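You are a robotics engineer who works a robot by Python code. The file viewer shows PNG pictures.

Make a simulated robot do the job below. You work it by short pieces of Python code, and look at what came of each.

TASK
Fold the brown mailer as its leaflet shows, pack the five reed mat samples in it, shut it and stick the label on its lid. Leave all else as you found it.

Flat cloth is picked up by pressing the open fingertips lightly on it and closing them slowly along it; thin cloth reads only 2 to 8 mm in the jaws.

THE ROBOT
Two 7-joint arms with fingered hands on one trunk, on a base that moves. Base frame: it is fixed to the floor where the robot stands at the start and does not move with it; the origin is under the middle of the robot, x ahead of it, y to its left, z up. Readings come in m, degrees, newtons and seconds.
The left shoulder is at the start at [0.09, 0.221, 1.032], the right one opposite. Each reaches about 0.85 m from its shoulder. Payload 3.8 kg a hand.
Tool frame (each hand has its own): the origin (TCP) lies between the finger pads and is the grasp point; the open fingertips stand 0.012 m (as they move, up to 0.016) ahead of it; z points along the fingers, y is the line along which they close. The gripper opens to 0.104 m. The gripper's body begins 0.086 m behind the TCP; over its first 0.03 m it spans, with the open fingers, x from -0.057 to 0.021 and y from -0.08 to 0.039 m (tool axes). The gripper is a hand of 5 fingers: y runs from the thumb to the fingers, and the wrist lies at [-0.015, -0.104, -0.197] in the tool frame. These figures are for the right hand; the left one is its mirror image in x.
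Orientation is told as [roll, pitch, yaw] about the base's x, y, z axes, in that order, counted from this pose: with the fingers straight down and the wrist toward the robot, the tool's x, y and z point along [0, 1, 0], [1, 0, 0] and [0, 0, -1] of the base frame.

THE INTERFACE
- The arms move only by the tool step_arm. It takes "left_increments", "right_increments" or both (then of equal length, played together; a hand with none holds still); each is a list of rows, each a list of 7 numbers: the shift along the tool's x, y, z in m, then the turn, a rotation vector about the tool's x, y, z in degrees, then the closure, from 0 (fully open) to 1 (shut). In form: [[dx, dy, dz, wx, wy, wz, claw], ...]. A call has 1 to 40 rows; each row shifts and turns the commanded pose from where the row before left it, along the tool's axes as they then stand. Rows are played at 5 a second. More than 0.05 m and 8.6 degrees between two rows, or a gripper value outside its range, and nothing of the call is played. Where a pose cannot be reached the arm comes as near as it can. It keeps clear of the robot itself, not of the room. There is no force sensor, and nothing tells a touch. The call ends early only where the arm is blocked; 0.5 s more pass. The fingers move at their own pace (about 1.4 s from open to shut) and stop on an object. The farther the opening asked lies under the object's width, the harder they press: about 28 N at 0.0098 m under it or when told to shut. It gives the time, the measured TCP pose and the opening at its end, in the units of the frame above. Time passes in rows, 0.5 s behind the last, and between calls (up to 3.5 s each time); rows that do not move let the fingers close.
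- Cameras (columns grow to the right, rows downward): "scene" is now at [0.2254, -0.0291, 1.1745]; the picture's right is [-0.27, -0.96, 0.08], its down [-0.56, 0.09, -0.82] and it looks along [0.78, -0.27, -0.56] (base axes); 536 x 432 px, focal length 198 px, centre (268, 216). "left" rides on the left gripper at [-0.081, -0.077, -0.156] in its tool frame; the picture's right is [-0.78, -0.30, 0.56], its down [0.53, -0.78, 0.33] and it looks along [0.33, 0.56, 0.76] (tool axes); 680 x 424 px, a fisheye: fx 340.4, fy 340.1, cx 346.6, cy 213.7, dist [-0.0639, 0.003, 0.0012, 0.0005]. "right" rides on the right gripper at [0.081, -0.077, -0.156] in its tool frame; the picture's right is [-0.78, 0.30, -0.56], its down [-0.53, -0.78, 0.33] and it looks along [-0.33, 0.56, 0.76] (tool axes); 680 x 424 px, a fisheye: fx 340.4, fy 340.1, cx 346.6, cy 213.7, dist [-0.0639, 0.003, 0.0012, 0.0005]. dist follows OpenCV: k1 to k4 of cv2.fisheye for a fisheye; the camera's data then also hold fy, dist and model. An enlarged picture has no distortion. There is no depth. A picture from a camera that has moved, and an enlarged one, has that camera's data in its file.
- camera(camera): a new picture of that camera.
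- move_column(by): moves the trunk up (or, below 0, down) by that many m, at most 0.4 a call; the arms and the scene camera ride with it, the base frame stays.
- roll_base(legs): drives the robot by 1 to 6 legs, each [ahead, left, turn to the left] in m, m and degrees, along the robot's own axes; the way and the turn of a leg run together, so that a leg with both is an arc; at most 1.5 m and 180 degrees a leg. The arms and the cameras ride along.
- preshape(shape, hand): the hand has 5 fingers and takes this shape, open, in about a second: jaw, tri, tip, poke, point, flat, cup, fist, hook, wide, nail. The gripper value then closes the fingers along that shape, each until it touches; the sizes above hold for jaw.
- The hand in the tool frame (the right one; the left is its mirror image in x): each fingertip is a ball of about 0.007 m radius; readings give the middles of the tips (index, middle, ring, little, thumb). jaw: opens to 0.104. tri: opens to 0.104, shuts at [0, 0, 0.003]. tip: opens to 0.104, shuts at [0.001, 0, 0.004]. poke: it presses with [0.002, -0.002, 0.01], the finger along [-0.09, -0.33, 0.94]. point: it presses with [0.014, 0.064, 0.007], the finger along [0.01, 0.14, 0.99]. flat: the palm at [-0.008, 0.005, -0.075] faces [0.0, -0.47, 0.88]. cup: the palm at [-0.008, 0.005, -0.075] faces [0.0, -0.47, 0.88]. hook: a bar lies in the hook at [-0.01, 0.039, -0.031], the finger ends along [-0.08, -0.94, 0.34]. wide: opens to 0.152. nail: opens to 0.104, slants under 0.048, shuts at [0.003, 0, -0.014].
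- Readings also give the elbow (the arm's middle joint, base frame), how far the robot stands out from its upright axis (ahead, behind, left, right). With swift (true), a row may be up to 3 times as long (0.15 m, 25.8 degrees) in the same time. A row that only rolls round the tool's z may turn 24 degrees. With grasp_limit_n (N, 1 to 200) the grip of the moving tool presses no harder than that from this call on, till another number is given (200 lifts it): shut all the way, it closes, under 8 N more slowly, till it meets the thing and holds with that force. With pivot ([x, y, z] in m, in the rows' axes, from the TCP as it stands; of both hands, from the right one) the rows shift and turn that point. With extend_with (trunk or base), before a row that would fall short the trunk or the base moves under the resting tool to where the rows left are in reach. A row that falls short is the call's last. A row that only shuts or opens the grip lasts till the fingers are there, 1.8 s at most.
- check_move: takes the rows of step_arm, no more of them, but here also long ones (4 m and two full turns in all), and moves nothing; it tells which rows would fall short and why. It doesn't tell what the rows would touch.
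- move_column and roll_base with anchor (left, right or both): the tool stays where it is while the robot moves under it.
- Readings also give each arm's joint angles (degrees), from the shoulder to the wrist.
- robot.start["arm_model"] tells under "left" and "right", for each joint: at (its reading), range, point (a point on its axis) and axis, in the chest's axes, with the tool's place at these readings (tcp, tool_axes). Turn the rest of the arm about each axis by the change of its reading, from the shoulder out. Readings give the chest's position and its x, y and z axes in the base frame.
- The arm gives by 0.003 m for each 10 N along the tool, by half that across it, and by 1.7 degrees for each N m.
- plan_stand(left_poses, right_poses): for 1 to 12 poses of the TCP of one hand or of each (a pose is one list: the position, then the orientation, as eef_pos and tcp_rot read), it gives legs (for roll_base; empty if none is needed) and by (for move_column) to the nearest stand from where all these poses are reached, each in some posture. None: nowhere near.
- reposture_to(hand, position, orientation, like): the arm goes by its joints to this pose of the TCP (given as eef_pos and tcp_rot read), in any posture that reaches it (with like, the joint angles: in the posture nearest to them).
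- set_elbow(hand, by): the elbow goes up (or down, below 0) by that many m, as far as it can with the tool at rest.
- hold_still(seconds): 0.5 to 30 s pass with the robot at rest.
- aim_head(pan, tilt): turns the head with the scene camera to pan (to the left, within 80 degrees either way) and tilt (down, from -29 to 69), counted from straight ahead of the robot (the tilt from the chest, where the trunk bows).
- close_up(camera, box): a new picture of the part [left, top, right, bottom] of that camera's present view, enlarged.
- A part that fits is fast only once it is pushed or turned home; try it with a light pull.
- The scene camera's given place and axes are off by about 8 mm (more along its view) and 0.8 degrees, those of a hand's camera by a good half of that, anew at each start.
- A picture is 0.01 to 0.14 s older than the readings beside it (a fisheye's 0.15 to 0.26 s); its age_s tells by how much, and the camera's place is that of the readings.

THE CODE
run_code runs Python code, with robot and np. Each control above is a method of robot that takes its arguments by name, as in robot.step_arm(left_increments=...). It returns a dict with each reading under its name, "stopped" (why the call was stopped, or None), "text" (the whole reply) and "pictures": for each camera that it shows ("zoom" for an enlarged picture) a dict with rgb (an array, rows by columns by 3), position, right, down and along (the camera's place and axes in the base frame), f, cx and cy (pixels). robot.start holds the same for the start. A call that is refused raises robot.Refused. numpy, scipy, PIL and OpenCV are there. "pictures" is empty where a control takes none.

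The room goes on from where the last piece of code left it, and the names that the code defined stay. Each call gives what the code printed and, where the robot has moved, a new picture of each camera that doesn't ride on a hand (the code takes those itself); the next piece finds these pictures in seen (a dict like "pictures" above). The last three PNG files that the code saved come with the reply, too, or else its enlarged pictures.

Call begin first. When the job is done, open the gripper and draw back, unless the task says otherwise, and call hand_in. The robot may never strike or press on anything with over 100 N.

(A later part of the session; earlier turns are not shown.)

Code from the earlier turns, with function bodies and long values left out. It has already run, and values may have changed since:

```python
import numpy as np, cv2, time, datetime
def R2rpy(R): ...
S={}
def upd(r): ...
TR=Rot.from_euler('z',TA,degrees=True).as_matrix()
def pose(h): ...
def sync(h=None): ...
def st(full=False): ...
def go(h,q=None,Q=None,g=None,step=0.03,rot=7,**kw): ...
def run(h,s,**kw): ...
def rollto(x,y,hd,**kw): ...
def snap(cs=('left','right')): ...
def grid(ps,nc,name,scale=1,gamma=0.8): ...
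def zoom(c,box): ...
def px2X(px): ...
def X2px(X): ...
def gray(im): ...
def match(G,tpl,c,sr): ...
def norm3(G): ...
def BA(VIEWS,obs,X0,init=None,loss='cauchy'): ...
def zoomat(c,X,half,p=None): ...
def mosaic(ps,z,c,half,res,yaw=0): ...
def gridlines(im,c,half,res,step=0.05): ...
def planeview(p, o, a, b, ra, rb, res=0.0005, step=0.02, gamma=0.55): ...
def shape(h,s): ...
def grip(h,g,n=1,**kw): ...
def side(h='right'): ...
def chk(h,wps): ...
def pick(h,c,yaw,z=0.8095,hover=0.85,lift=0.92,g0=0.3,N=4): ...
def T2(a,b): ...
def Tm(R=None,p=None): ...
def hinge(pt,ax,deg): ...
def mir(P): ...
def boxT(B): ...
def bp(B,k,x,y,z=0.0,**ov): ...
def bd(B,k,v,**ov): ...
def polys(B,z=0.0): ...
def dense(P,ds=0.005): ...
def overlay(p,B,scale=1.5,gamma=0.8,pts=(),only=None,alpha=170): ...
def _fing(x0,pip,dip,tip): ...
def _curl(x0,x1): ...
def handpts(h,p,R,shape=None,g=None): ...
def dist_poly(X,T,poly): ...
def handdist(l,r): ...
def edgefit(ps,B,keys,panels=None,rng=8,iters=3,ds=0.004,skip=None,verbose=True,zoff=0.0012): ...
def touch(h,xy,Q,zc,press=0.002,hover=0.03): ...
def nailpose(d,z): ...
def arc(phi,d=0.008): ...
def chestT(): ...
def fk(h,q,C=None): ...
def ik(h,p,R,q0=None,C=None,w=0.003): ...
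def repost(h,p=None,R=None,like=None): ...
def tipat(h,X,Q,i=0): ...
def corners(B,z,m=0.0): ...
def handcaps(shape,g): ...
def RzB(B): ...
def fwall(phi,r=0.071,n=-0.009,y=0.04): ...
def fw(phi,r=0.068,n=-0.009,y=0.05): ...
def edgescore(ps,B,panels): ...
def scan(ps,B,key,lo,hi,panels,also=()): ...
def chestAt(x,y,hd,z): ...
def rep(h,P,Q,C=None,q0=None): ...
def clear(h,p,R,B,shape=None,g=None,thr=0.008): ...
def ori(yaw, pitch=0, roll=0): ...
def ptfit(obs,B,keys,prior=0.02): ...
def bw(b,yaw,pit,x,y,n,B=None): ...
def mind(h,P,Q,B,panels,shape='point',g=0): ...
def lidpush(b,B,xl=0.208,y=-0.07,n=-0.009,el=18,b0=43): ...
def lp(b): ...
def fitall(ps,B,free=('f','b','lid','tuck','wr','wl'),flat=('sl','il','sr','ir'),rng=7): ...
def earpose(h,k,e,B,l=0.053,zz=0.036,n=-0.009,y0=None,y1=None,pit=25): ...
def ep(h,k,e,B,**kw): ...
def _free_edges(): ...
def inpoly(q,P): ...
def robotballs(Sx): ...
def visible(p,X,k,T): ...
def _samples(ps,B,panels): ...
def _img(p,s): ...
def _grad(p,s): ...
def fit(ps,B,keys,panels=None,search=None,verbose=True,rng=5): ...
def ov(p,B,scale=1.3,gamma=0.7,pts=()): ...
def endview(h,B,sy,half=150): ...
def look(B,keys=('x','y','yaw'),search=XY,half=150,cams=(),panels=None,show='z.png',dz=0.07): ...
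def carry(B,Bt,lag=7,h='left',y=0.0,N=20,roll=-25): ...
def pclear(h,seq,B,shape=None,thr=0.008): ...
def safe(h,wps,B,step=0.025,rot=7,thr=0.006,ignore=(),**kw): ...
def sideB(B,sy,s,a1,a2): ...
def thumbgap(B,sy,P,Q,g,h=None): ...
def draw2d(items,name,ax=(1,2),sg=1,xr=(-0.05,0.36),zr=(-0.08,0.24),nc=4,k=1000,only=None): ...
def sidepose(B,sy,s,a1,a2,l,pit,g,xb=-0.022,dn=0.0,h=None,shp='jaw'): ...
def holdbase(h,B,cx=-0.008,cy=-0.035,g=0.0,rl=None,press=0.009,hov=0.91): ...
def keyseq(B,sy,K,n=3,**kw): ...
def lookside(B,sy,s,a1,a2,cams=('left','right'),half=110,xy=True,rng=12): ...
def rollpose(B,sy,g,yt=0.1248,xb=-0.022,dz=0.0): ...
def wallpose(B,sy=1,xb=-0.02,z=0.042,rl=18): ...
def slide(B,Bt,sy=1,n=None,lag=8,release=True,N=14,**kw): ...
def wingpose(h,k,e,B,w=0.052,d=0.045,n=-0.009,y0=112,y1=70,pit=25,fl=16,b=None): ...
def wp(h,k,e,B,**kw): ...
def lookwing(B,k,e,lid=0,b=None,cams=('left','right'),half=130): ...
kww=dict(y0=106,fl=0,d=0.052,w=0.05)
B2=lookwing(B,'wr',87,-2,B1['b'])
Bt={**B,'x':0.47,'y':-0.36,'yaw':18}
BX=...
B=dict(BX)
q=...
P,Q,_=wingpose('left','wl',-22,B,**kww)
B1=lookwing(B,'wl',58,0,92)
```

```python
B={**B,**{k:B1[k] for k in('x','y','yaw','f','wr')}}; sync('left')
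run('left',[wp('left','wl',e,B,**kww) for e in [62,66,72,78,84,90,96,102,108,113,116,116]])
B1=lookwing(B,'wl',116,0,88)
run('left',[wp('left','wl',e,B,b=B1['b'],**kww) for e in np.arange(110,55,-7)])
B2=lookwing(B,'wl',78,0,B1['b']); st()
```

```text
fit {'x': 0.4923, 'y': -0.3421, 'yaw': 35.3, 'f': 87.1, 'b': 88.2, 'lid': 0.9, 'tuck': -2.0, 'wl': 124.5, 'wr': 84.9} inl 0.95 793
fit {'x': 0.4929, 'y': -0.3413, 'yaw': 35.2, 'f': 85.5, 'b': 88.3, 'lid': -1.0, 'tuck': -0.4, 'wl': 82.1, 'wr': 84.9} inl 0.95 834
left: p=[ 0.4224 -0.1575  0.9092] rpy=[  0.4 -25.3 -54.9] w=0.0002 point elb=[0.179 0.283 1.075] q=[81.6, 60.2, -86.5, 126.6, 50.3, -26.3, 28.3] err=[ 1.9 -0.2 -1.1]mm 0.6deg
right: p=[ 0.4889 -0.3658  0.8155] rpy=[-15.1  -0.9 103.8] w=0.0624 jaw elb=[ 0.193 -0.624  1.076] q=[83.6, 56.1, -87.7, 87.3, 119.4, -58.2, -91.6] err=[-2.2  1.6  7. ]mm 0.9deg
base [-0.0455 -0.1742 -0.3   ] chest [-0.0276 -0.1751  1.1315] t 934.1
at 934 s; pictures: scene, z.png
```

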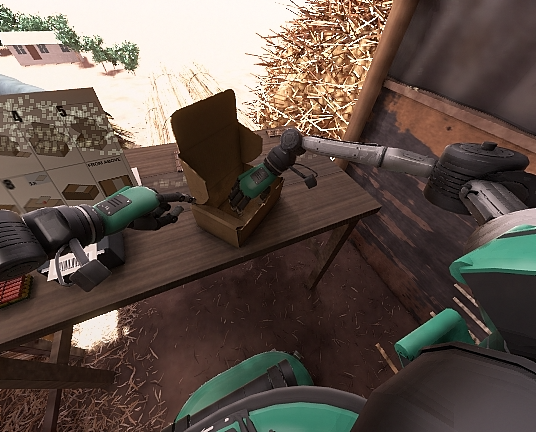

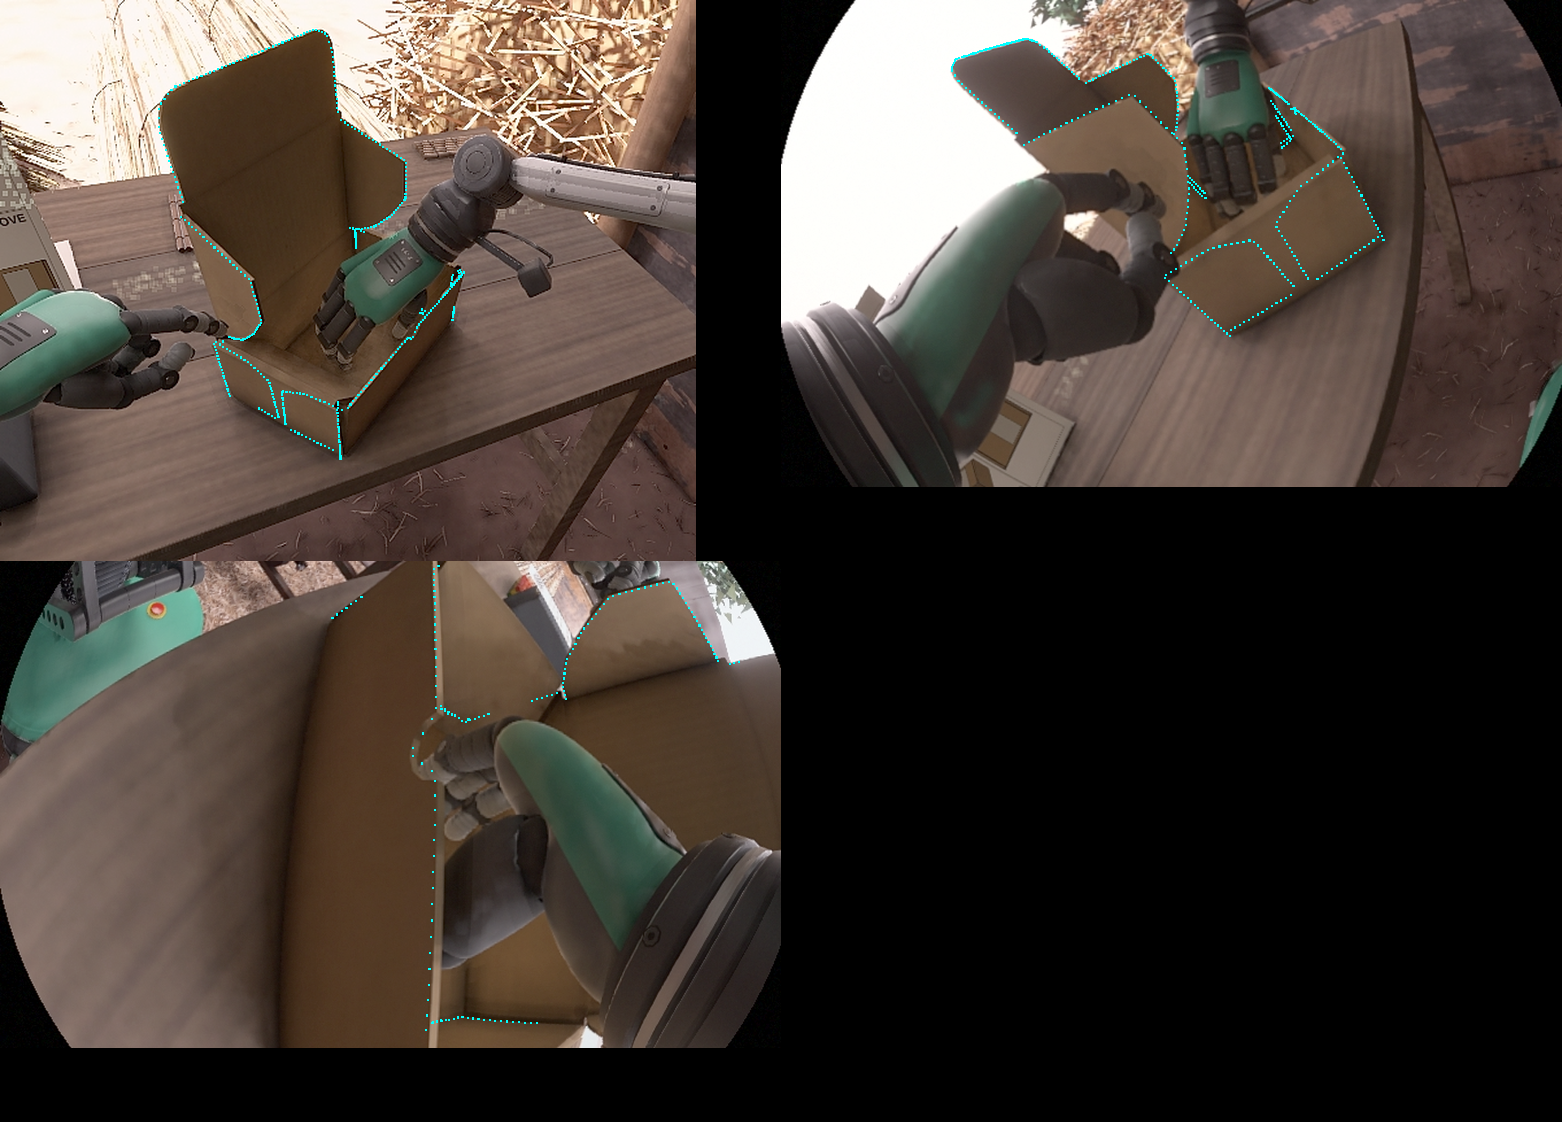

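```python
run('left',[wp('left','wl',e,B,**kww) for e in [70,78,86,94,102,110,116,120,123,123,123]])
B1=lookwing(B,'wl',131,0,87)
run('left',[wp('left','wl',e,B,b=B1['b'],**kww) for e in np.arange(117,55,-7)])
B2=lookwing(B,'wl',88,0,B1['b']); st()
```

```text
fit {'x': 0.4927, 'y': -0.3418, 'yaw': 35.3, 'f': 85.7, 'b': 85.5, 'lid': -1.1, 'tuck': -0.2, 'wl': 125.0, 'wr': 85.3} inl 0.95 788
fit {'x': 0.4939, 'y': -0.3414, 'yaw': 35.3, 'f': 84.9, 'b': 85.8, 'lid': -3.8, 'tuck': 0.8, 'wl': 86.7, 'wr': 84.5} inl 0.93 870
left: p=[ 0.4261 -0.155   0.9105] rpy=[  0.4 -25.2 -55. ] w=0.0961 point elb=[0.177 0.284 1.076] q=[82.2, 60.5, -86.3, 126.2, 52.5, -26.2, 26.7] err=[ 0.3 -1.4 -1.3]mm 0.6deg
right: p=[ 0.489  -0.3649  0.8162] rpy=[-15.   -1.1 104. ] w=0.063 jaw elb=[ 0.19  -0.623  1.075] q=[83.7, 56.3, -87.6, 87.5, 119.6, -58.4, -91.6] err=[-2.1  2.4  7.7]mm 1.2deg
base [-0.0455 -0.1742 -0.3   ] chest [-0.0281 -0.1742  1.1302] t 938.8
at 939 s; pictures: scene, z.png
```

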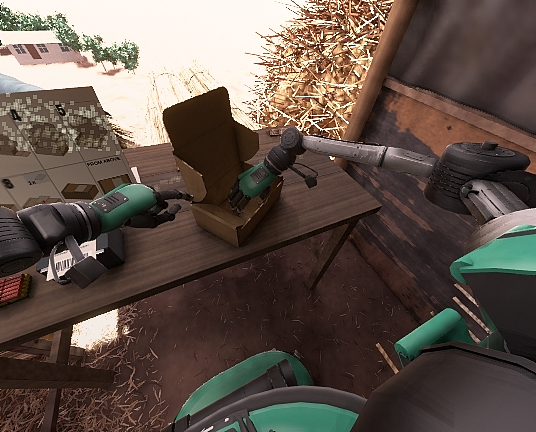

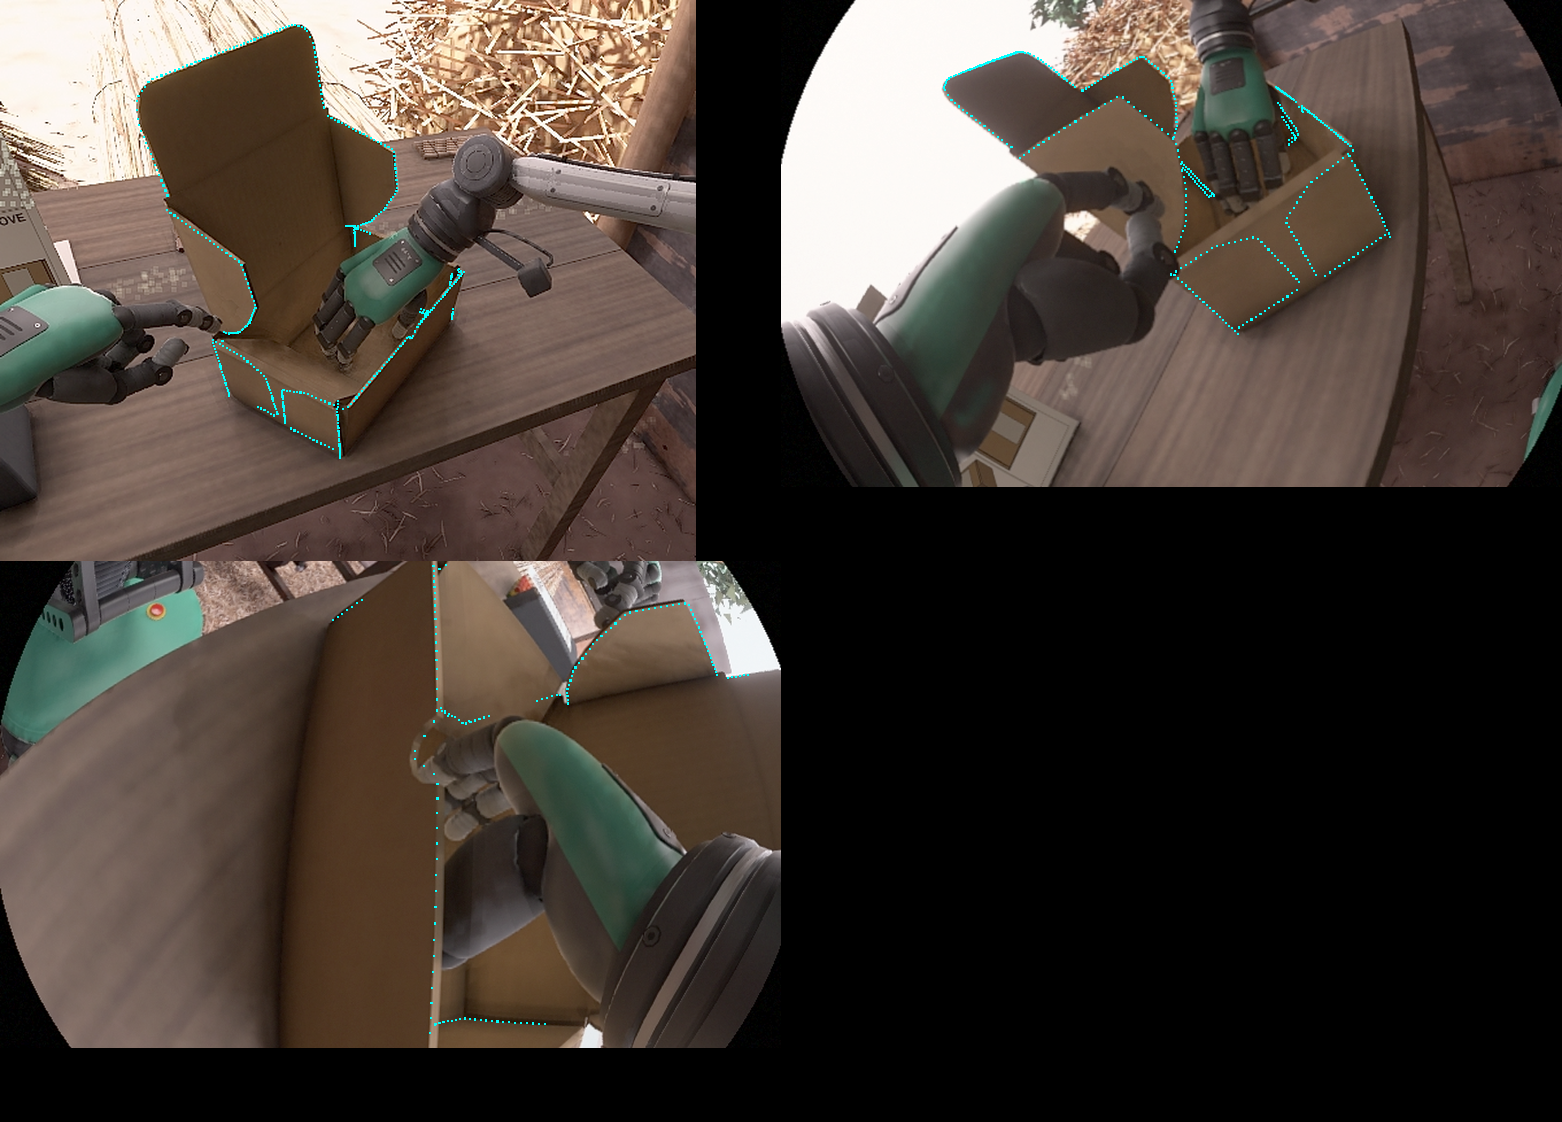

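```python
Bw={**B,'lid':-2}
run('left',[wp('left','wl',e,B,**kww) for e in [70,78,86,94,102,110,118]]+[wp('left','wl',e,B,b=86,**kww) for e in [123,127,130,132,132]])
B1=lookwing(B,'wl',132,-3,85)
run('left',[wp('left','wl',e,B,b=B1['b'],**kww) for e in np.arange(125,60,-7)])
B2=lookwing(B,'wl',92,-3,B1['b']); st()
```

```text
fit {'x': 0.4928, 'y': -0.3416, 'yaw': 35.5, 'f': 85.7, 'b': 85.1, 'lid': -4.5, 'tuck': -0.7, 'wl': 121.9, 'wr': 85.6} inl 0.91 795
fit {'x': 0.4927, 'y': -0.3415, 'yaw': 35.3, 'f': 85.6, 'b': 84.9, 'lid': -2.9, 'tuck': -0.7, 'wl': 93.2, 'wr': 84.4} inl 0.94 867
left: p=[ 0.4281 -0.1545  0.9108] rpy=[  0.4 -25.3 -54.6] w=0.0961 point elb=[0.18  0.285 1.076] q=[83.0, 60.4, -87.2, 125.8, 52.1, -25.7, 27.5] err=[ 1.7 -0.6 -1.3]mm 0.5deg
right: p=[ 0.4892 -0.3647  0.8163] rpy=[-15.3  -1.  103.8] w=0.0623 jaw elb=[ 0.19  -0.623  1.075] q=[83.7, 56.2, -87.6, 87.5, 119.5, -58.3, -91.6] err=[-1.9  2.6  7.8]mm 1.1deg
base [-0.0454 -0.1743 -0.3   ] chest [-0.0282 -0.1742  1.1304] t 944.2
at 944 s; pictures: scene, z.png
```

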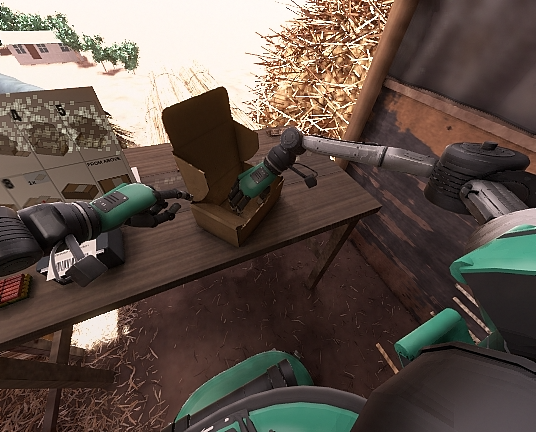

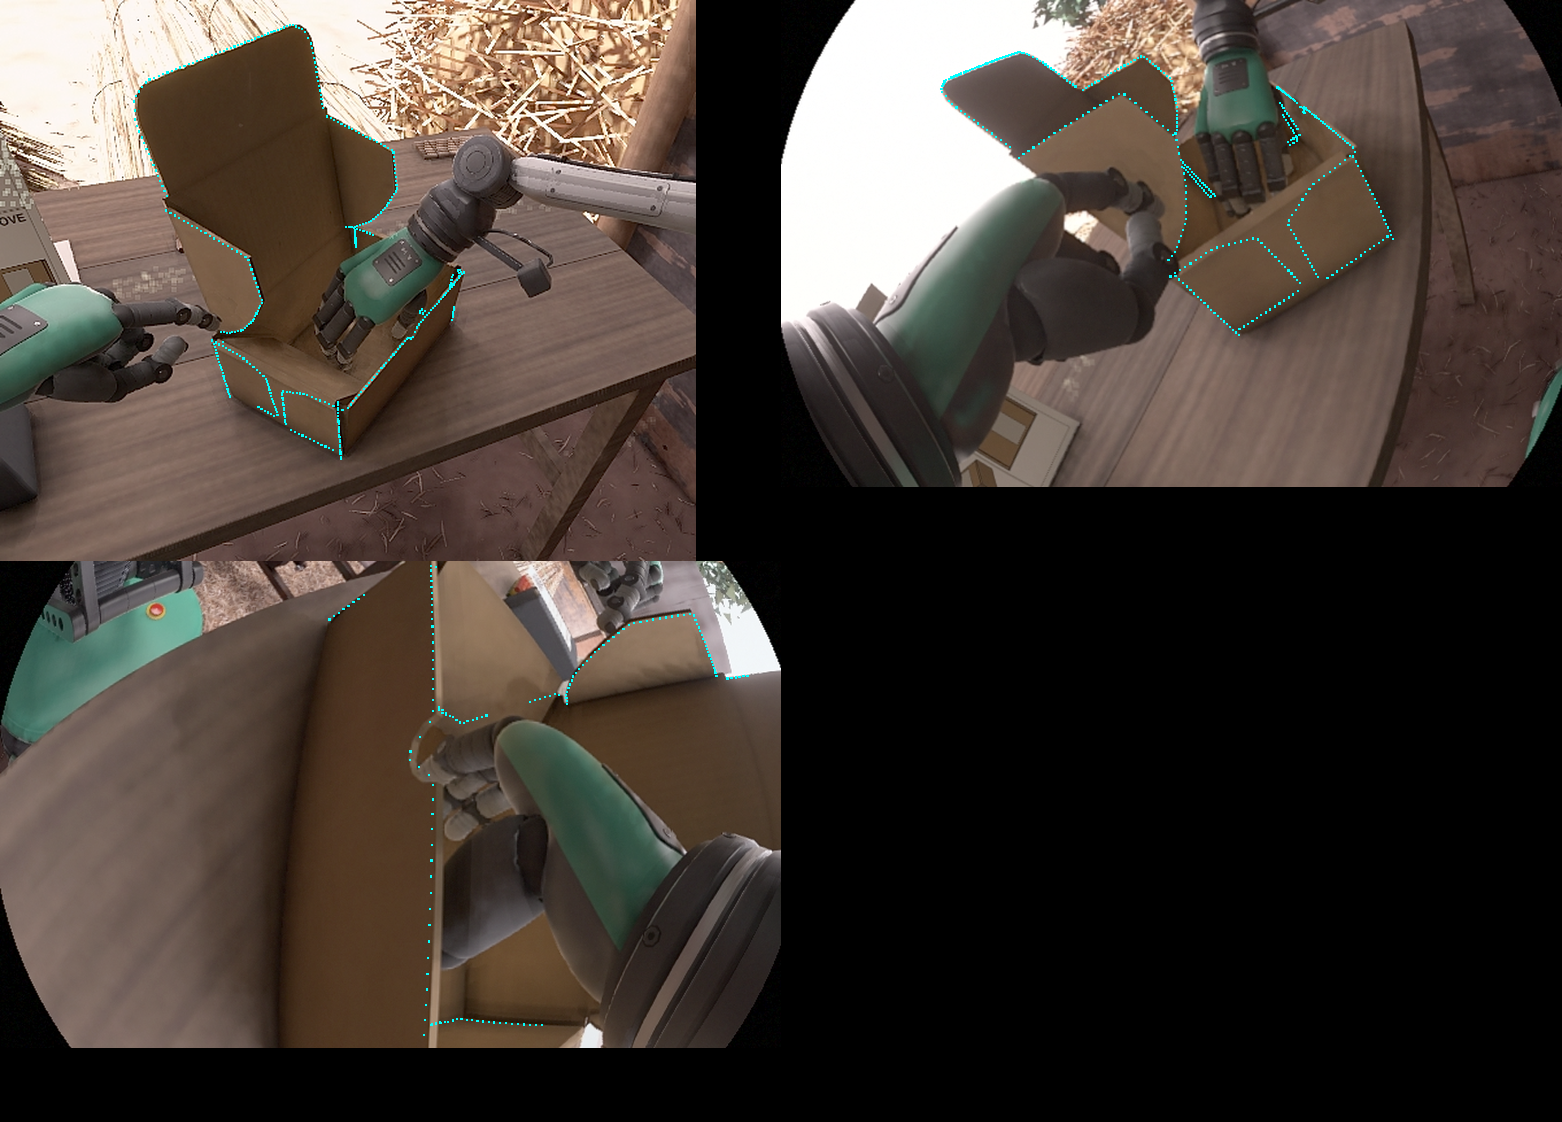

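```python
BX=dict(B2); B=dict(BX)
safe('left',[([0.42,-0.06,0.95],ori(-30,10))],B)
sync('right'); go('right',pose('right')[0]+[0,0,0.012],step=0.004); go('right',pose('right')[0]+[0,0,0.10],step=0.025)
print(S['stands out'],S['trunk travel left (down, up)'])
def toB(P,Q): return [float(v) for v in TR@np.array(P)]+[float(v) for v in R2rpy(TR@Q)]
for nm,P,Q in(('brown',[0.895,-0.686,0.81],ori(-5)),('grey',[0.815,-0.223,0.81],ori(87)),('grey20',[0.815,-0.223,0.81],ori(87,0,-20))):
    r=robot.plan_stand(right_poses=[toB(P,Q)]); print(nm,r['text'][:300])
    for bx,by,hd,cz in((0.12,-0.30,0,1.13),(0.12,-0.30,0,1.04),(0.12,-0.30,0,0.98),(0.10,-0.30,20,1.06),(0.12,-0.12,0,1.04),(0.10,-0.15,20,1.06)):
        print('  ',bx,by,hd,cz,end=' '); rep('right',P,Q,chestAt(bx,by,hd,cz))
```

```text
clear {}
[0.575, 0.393, 0.547, 0.524] [-0.206, 0.251]
brown legs: [[0.225, -0.15, 0.0], [0.0, 0.0, 15.0]]
by: -0.1
   0.12 -0.3 0 1.13 right [ 0.895 -0.686  0.81 ] [ 85  20 -48  11  56 -42  -8] ERR 0.012 elb [ 0.46 -0.6   1.07] wr [ 0.77 -0.68  1.  ]
   0.12 -0.3 0 1.04 right [ 0.895 -0.686  0.81 ] [ 86  29 -33  40  41 -65   1]  0.0 elb [ 0.47 -0.65  0.96] wr [ 0.79 -0.69  1.01]
   0.12 -0.3 0 0.98 right [ 0.895 -0.686  0.81 ] [ 91  34 -32  51  42 -75   5]  0.0 elb [ 0.48 -0.67  0.9 ] wr [ 0.79 -0.69  1.01]
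   0.1 -0.3 20 1.06 right [ 0.895 -0.686  0.81 ] [ 61  58 -18  55  50 -65   4]  0.0 elb [ 0.47 -0.66  0.96] wr [ 0.79 -0.69  1.01]
   0.12 -0.12 0 1.04 right [ 0.895 -0.686  0.81 ] [ 97  33 -22  11  43 -50 -28] ERR 0.028 elb [ 0.46 -0.49  1.01] wr [ 0.75 -0.66  1.  ]
   0.1 -0.15 20 1.06 right [ 0.895 -0.686  0.81 ] [ 88  55 -11  11  43 -54 -32] ERR 0.013 elb [ 0.5  -0.49  1.03] wr [ 0.77 -0.68  1.  ]
grey legs: [[0.225, 0.075, 0.0], [0.0, 0.0, 15.0]]
by: -0.1
   0.12 -0.3 0 1.13 right [ 0.815 -0.223  0.81 ] [ 87 -11 -71  11 102 -60 -76] ERR 0.029 elb [ 0.45 -0.44  1.07] wr [ 0.76 -0.34  1.01]
   0.12 -0.3 0 1.04 right [ 0.815 -0.223  0.81 ] [103 -12 -72  11 105 -72 -70] ERR 0.009 elb [ 0.49 -0.43  1.02] wr [ 0.8  -0.33  1.01]
   0.12 -0.3 0 0.98 right [ 0.815 -0.223  0.81 ] [110 -14 -43  12  76 -82 -65]  0.001 elb [ 0.51 -0.43  0.98] wr [ 0.82 -0.33  1.01]
   0.1 -0.3 20 1.06 right [ 0.815 -0.223  0.81 ] [ 80  20 -34  48  71 -83 -56]  0.0 elb [ 0.53 -0.47  0.95] wr [ 0.82 -0.33  1.01]
   0.12 -0.12 0 1.04 right [ 0.815 -0.223  0.81 ] [ 92   9 -37  30  74 -90 -74]  0.0 elb [ 0.5  -0.37  0.98] wr [ 0.82 -0.33  1.01]
   0.1 -0.15 20 1.06 right [ 0.815 -0.223  0.81 ] [ 73  39 -32  58  82 -88 -63]  0.0 elb [ 0.51 -0.42  0.95] wr [ 0.82 -0.33  1.01]
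grey20 legs: [[0.225, 0.0, 0.0]]
by: -0.1
   0.12 -0.3 0 1.13 right [ 0.815 -0.223  0.81 ] [ 81 -11 -48  18  72 -54 -80]  0.0 elb [ 0.45 -0.44  1.05] wr [ 0.76 -0.32  1.  ]
   0.12 -0.3 0 1.04 right [ 0.815 -0.223  0.81 ] [ 84   1 -48  54  63 -68 -57]  0.0 elb [ 0.49 -0.5   0.93] wr [ 0.76 -0.32  1.  ]
   0.12 -0.3 0 0.98 right [ 0.815 -0.223  0.81 ] [ 91   3 -47  63  63 -75 -50]  0.0 elb [ 0.51 -0.52  0.89] wr [ 0.76 -0.32  1.  ]
   0.1 -0.3 20 1.06 right [ 0.815 -0.223  0.81 ] [ 68  30 -36  75  62 -70 -51]  0.0 elb [ 0.51 -0.52  0.91] wr [ 0.76 -0.32  1.  ]
   0.12 -0.12 0 1.04 right [ 0.815 -0.223  0.81 ] [ 76  22 -38  69  71 -77 -68]  0.0 elb [ 0.46 -0.44  0.91] wr [ 0.76 -0.32  1.  ]
   0.1 -0.15 20 1.06 right [ 0.815 -0.223  0.81 ] [ 56  47 -23  83  75 -73 -62]  0.0 elb [ 0.47 -0.47  0.91] wr [ 0.76 -0.32  1.  ]
at 948 s; pictures: scene
```

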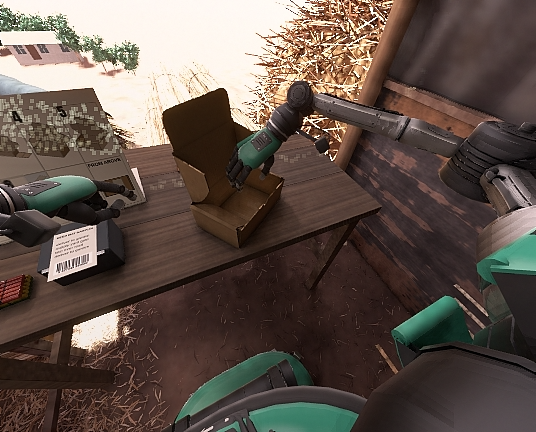

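```python
def carry2(B,Bt,h='right',lag=0,roll=0,N=14,y=0.04):
    fp=lambda Bq:bp(Bq,'f',-0.122,y)
    Q=ori(B['yaw'],0,roll); P=fp(B)
    safe(h,[(P+[0,0,0.06],Q,0.62)],B); sync(h); safe(h,[(P,Q)],B,step=0.015,thr=0.004); sync(h); go(h,P,Q)
    grip(h,1.0,grasp_limit_n=N); upd(robot.hold_still(seconds=0.5)); print('w',S[h+'_grip_width'])
    n=int(max(np.hypot(Bt['x']-B['x'],Bt['y']-B['y'])/0.008,(abs(Bt['yaw']-B['yaw'])+abs(lag))/2.5,2)); sq=[]
    for t in np.linspace(0,1,n+1)[1:]:
        Bq={**B,**{k:B[k]+(Bt[k]-B[k])*t for k in('x','y','yaw')}}; P=fp(Bq); sq.append((P,ori(Bq['yaw']+lag*t,0,roll),1.0))
    c=pclear(h,sq,{**B,'x':5},thr=0.015); print('room',c)
    if c: raise RuntimeError('room')
    run(h,sq); upd(robot.hold_still(seconds=0.5)); grip(h,0.62); go(h,P+[0,0,0.065],step=0.02)
Bt={**B,'x':0.47,'y':-0.24,'yaw':0}
sync('left'); go('left',[0.42,0.08,0.97],ori(0,0))
carry2(B,Bt,y=-0.03)
BX=look(Bt,keys=('x','y','yaw','f','b','lid','wl','wr'),search={'x':(-0.02,0.02),'y':(-0.02,0.02),'yaw':(-12,12)},half=150,cams=('left','right'),dz=0.1); st()
```

```text
clear {}
clear {}
w 0.0
room {}
fit {'x': 0.472, 'y': -0.2496, 'yaw': -6.7, 'f': 85.8, 'b': 85.9, 'lid': -2.9, 'wl': 91.9, 'wr': 80.1} inl 0.88 491
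left: p=[0.4178 0.0793 0.966 ] rpy=[ 0.3 -0.1  0.1] w=0.0961 point elb=[0.088 0.329 1.123] q=[91.4, 80.9, -74.0, 132.5, 64.8, -74.2, 54.4] err=[-2.2 -0.7 -4. ]mm 0.3deg
right: p=[ 0.3952 -0.2684  0.922 ] rpy=[ 0.5 -0.4  0.1] w=0.0377 jaw elb=[ 0.216 -0.606  1.115] q=[96.4, 51.4, -88.4, 133.8, 51.3, -85.4, 83.5] err=[-1.3  1.6  3.2]mm 0.6deg
base [-0.0454 -0.1743 -0.3   ] chest [-0.0264 -0.1744  1.132 ] t 963.2
at 963 s; pictures: scene, z.png
```

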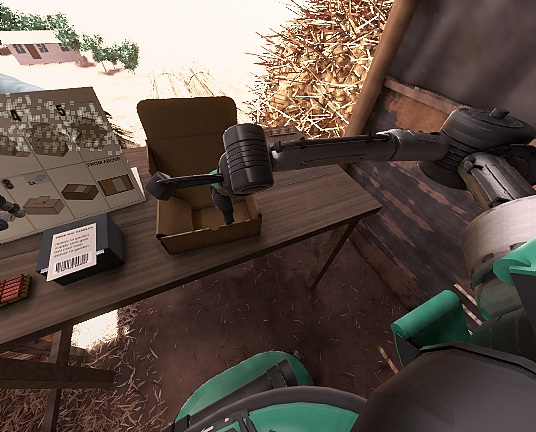

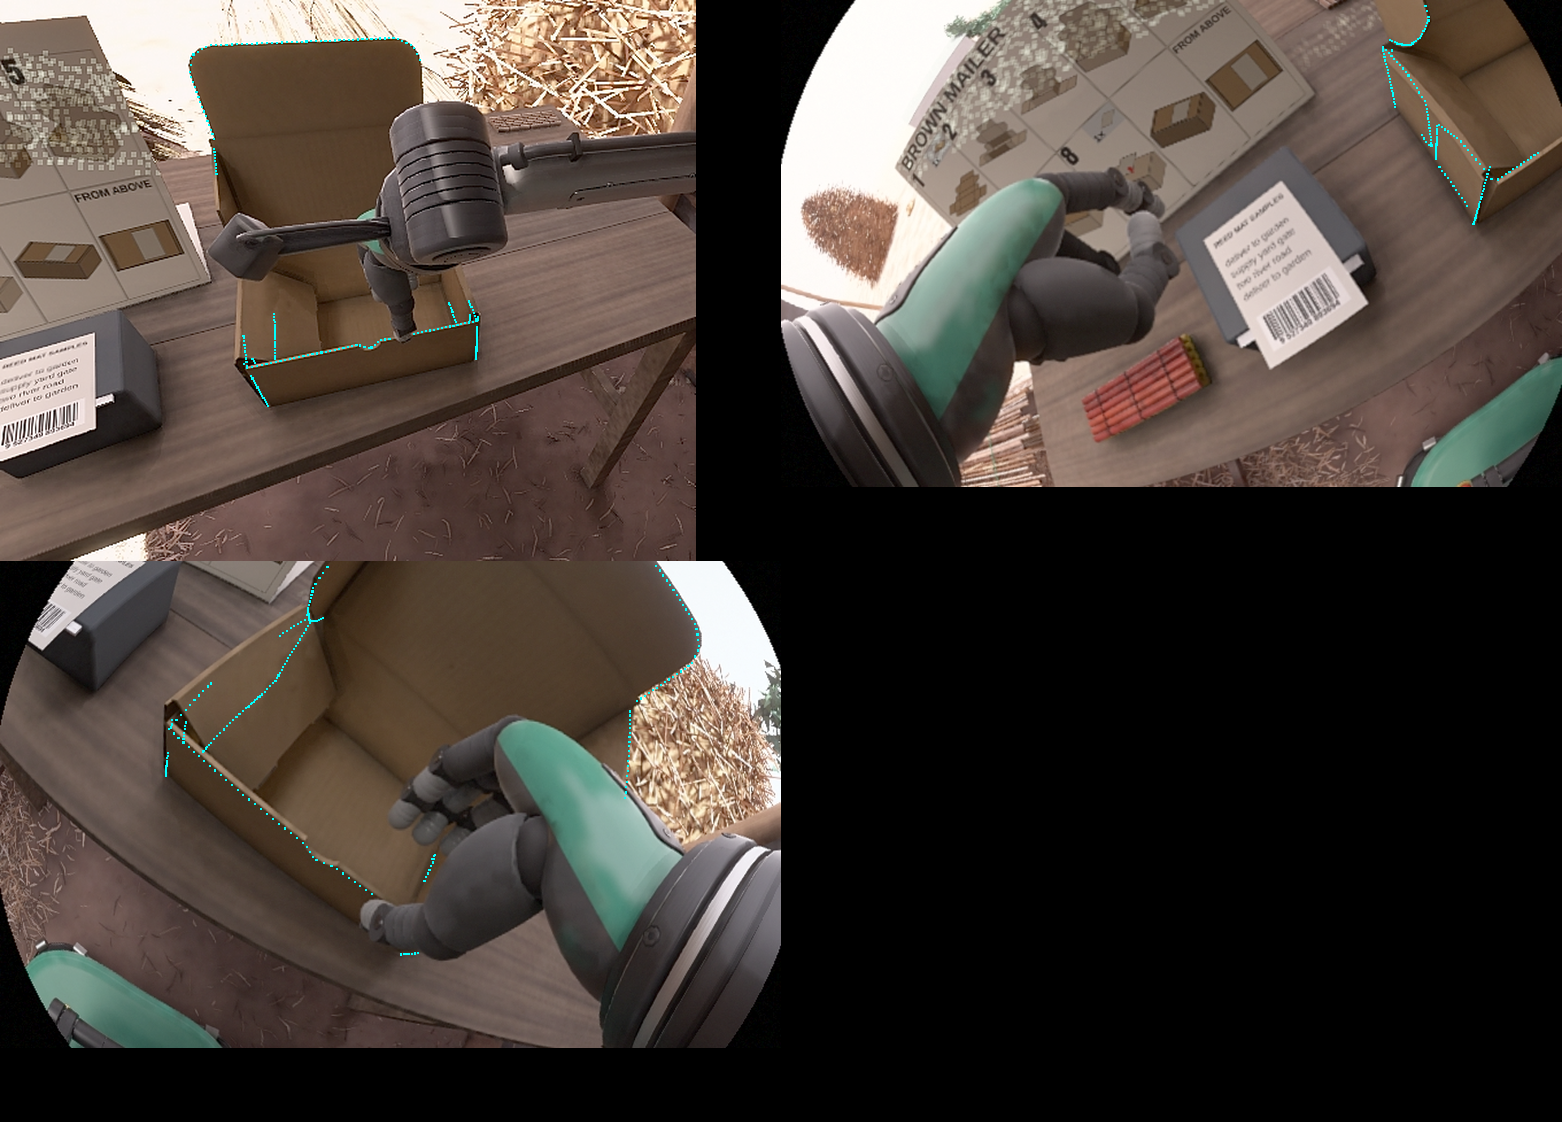

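```python
B=dict(BX)
zl=zoomat('right',bp(B,'base',0,0.09,0.04),110); zr=zoomat('right',bp(B,'base',0,-0.1,0.04),110)
safe('right',[(pose('right')[0]+[-0.02,-0.22,0.03],ori(40,0))],B)
B1=lookside(B,1,82,75,65,rng=14)
zs=zoomat('scene',bp(B,'base',0,0.0,0.04),70)
grid([zl,zr,zs],2,'z2.png',1.1,0.55)
```

```text
clear {}
fit {'sl': 86.7, 'tl': 68.1, 'il': 63.8} inl 0.86 207
{'x': 0.4712, 'y': -0.2495, 'yaw': -6.7, 'f': 85.3, 'b': 85.7}
at 965 s; pictures: scene, z.png, z2.png
```

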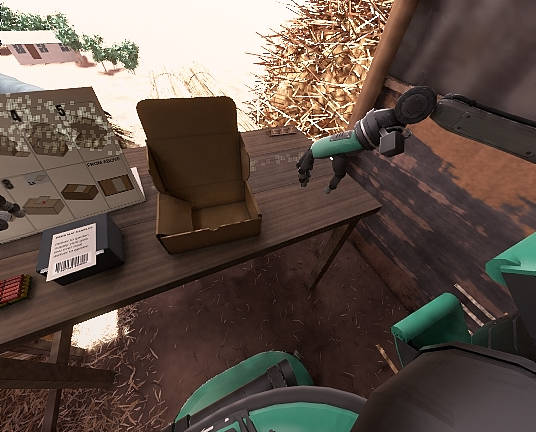

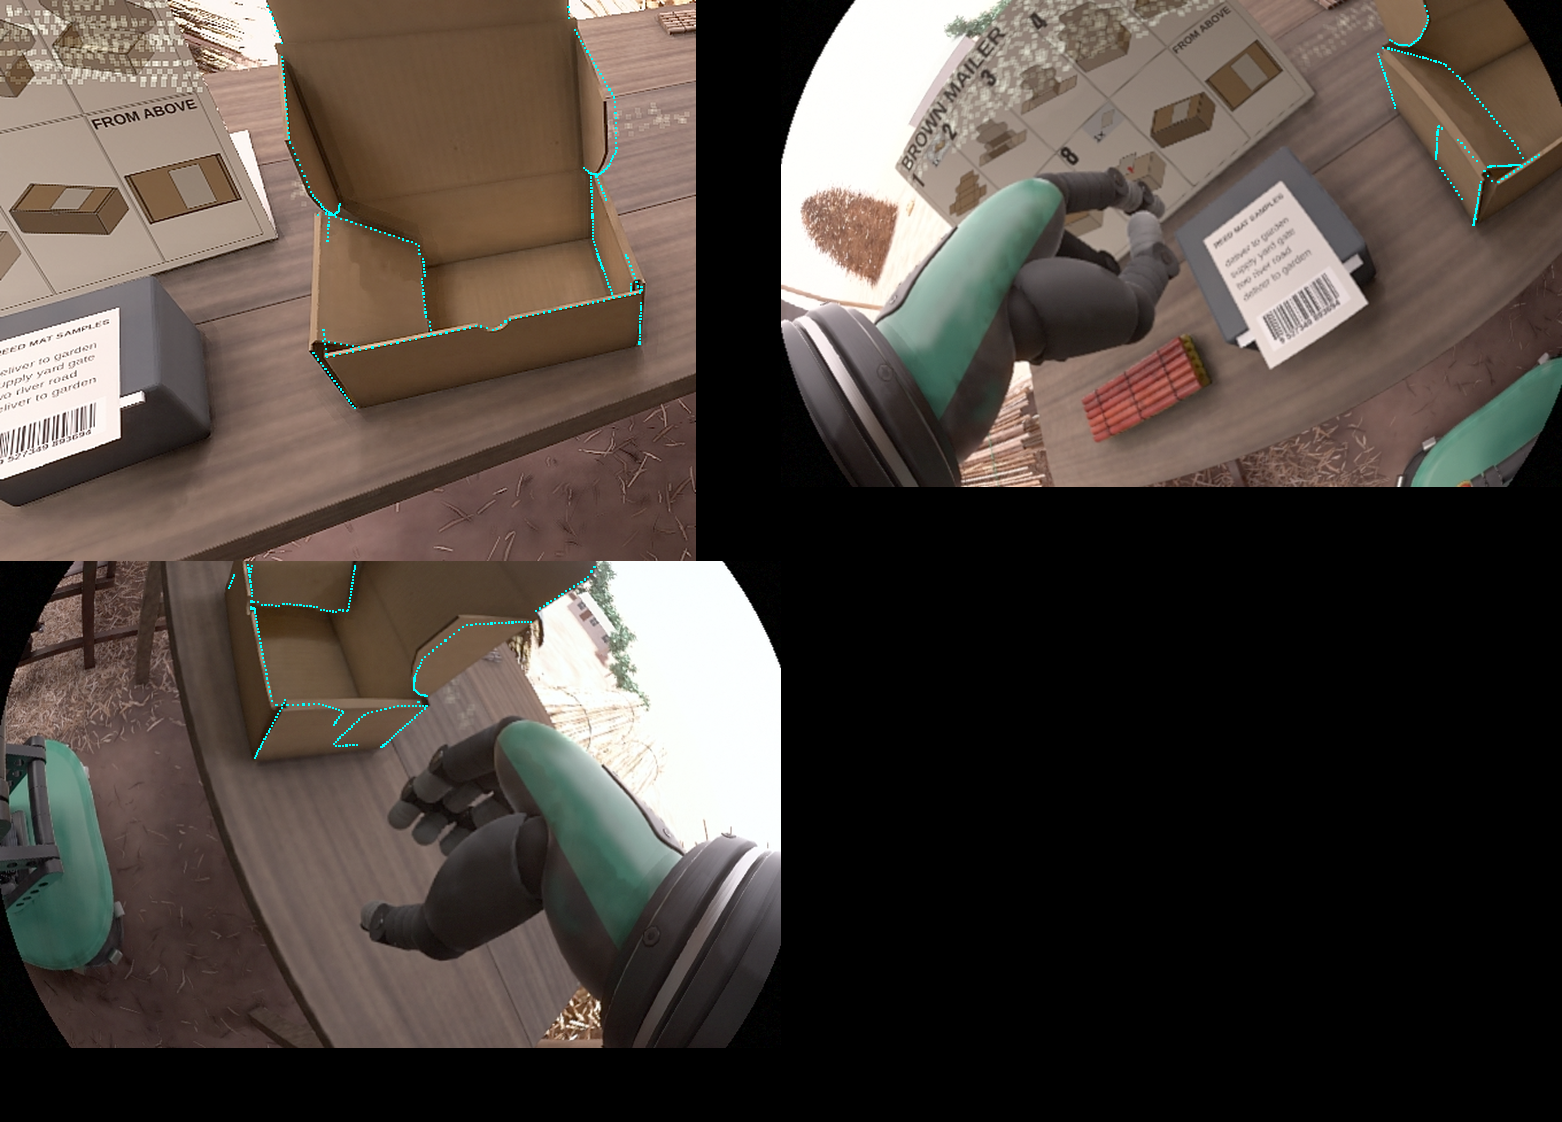

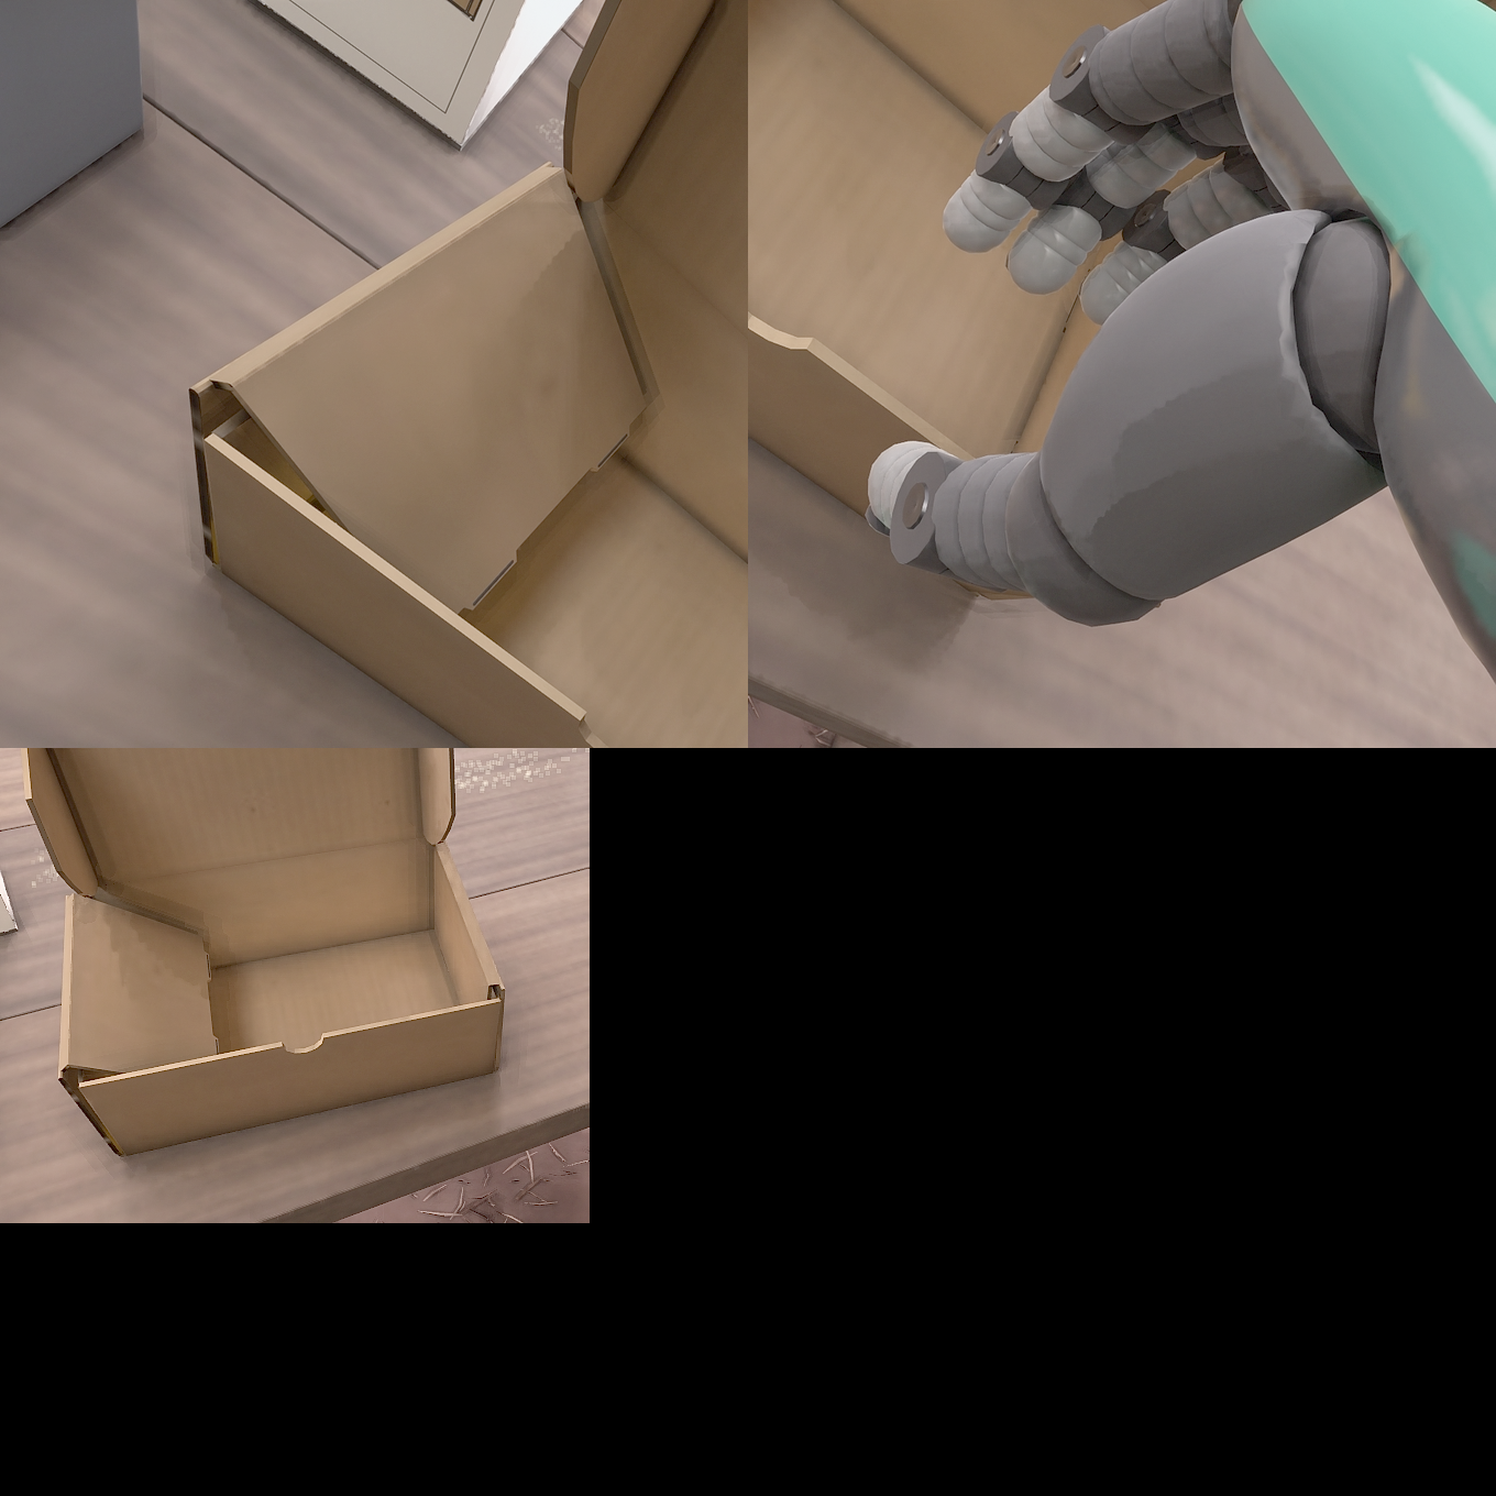

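```python
BX={**B1,'wr':85}; B=dict(BX)
def rollpose(B,sy,g,yt=0.1248,xb=-0.022,dz=0.0,rl=0):
    G=[0.4,0.48,0.58,0.72,0.89,1.0]; pit=np.interp(g,G,[27,17,8,2,0,0]); z=np.interp(g,G,[0.0524,0.048,0.041,0.036,0.031,0.031])+dz
    Q=ori(B['yaw']-90*sy,pit,rl*sy); ge=min(g,0.91)
    return bp(B,'base',xb,sy*yt,z)-Q@np.array([0,-(0.0602-0.053*ge),0.003]),Q,g
Bc={k:v for k,v in B.items()}
for xb,rl in((-0.025,10),(-0.025,18),(-0.03,14),(-0.035,10),(-0.02,22)):
    print(xb,rl)
    for g,yt,dz in((0.5,0.135,0.06),(0.5,0.135,0.03),(0.5,0.125,0.0),(0.7,0.125,-0.008),(0.9,0.125,-0.004)):
        P,Q,_=rollpose(B,1,g,yt,xb,dz,rl); print('   ',g,dz,{k:v for k,v in clear('left',P,Q,B,'jaw',g,0.02).items() if k in('wl','f','lid','disp','leaflet','base')})
rep('left',*rollpose(B,1,0.9,xb=-0.03,rl=14)[:2],None,S['left_joint angles'])
```

```text
-0.025 10
    0.5 0.06 {'wl': (7, (45, 32, -66))}
    0.5 0.03 {'wl': (-3, (44, 22, -82))}
    0.5 0.0 {'wl': (-6, (44, 17, -85))}
    0.7 -0.008 {'wl': (2, (44, 6, -90))}
    0.9 -0.004 {'base': (17, (-6, 11, 4)), 'wl': (4, (44, 6, -90))}
-0.025 18
    0.5 0.06 {'wl': (16, (45, 34, -60))}
    0.5 0.03 {'wl': (12, (44, 28, -80))}
    0.5 0.0 {'f': (20, (-8, 32, -34)), 'wl': (9, (44, 17, -85))}
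    0.7 -0.008 {'base': (20, (-6, 22, 4)), 'f': (12, (-10, 29, -59)), 'wl': (13, (44, 6, -90))}
    0.9 -0.004 {'base': (16, (-6, 11, 4)), 'f': (12, (-10, 27, -65)), 'wl': (15, (44, 11, -87))}
-0.03 14
    0.5 0.06 {'wl': (15, (45, 34, -60))}
    0.5 0.03 {'wl': (9, (44, 28, -80))}
    0.5 0.0 {'f': (19, (-8, 32, -34)), 'wl': (6, (44, 17, -85))}
    0.7 -0.008 {'f': (12, (-10, 29, -59)), 'wl': (12, (44, 0, -92))}
    0.9 -0.004 {'base': (16, (-6, 11, 4)), 'f': (12, (-10, 27, -65)), 'wl': (13, (44, 6, -90))}
-0.035 10
    0.5 0.06 {'wl': (14, (45, 32, -66))}
    0.5 0.03 {'wl': (7, (44, 22, -82))}
    0.5 0.0 {'f': (18, (-8, 32, -28)), 'wl': (4, (44, 17, -85))}
    0.7 -0.008 {'f': (12, (-10, 28, -53)), 'wl': (10, (44, 0, -92))}
    0.9 -0.004 {'base': (17, (-6, 11, 4)), 'f': (11, (-10, 26, -59)), 'wl': (12, (44, 6, -90))}
-0.02 22
    0.5 0.06 {'wl': (16, (43, 34, -27))}
    0.5 0.03 {'wl': (14, (44, 28, -80))}
    0.5 0.0 {'wl': (11, (44, 17, -85))}
    0.7 -0.008 {'base': (19, (-6, 22, 4)), 'f': (12, (-10, 29, -65)), 'wl': (15, (44, 6, -90))}
    0.9 -0.004 {'base': (15, (-6, 11, 4)), 'f': (11, (-8, 28, -80)), 'wl': (16, (44, 11, -87))}
left [ 0.454 -0.134  0.835] [ 73  44 -74 102  89 -56 -51]  0.0 elb [0.22 0.23 1.03] wr [ 0.43 -0.03  1.03]
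at 965 s; pictures: none, as the robot has not moved
```

```python
def holdfloor(h,B,cx=-0.018,cy=-0.045,dy=70,rl=-15,g=0.4,press=0.005):
    sg=1 if h=='right' else -1; Q=ori(B['yaw']+dy*sg,0,rl*sg); P=bp(B,'base',cx,cy*sg)
    safe(h,[(P*[1,1,0]+bd(B,'base',[-0.03,-0.05*sg,0])*[1,1,0]+[0,0,0.925],Q,g),([P[0],P[1],0.915],Q)],B); sync(h)
    safe(h,[([P[0],P[1],0.827],Q)],B,step=0.02,thr=0.004); sync(h); go(h,[P[0],P[1],0.8135-press],Q,step=0.005); print('hold',pose(h)[0])
holdfloor('right',B)
shape('left','jaw'); sync('left'); kr=dict(xb=-0.025,rl=17)
safe('left',[rollpose(B,1,0.5,0.19,dz=0.085,**kr),rollpose(B,1,0.5,0.136,dz=0.062,**kr)],B); sync('left')
safe('left',[rollpose(B,1,0.5,0.136,dz=0.005,**kr)],B,step=0.012,thr=0.002); sync('left')
run('left',[rollpose(B,1,0.5,yt,dz=dz,**kr) for yt,dz in((0.133,0.003),(0.129,0.001),(0.126,0),(0.1248,0))])
B1=lookside(B,1,90,70,62); st(); print(thumbgap(B1,1,*pose('left'),0.5))
```

```text
clear {'wr': (8, (-43, 36, -16), 5)}
clear {}
hold [ 0.4469 -0.2909  0.8157]
clear {'wl': (0, (43, 32, -16), 16)}
Traceback (most recent call last):
  File "code165", line 7, in <module>
    safe('left',[rollpose(B,1,0.5,0.19,dz=0.085,**kr),rollpose(B,1,0.5,0.136,dz=0.062,**kr)],B); sync('left')
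    ~~~~^^^^^^^^^^^^^^^^^^^^^^^^^^^^^^^^^^^^^^^^^^^^^^^^^^^^^^^^^^^^^^^^^^^^^^^^^^^^^^^^^^^^^^^
  File "code110", line 10, in safe
    if bad: raise RuntimeError('too near %s'%bad)
            ^^^^^^^^^^^^^^^^^^^^^^^^^^^^^^^^^^^^^
RuntimeError: too near {'wl': (0, (43, 32, -16), 16)}
at 972 s; pictures: scene
```

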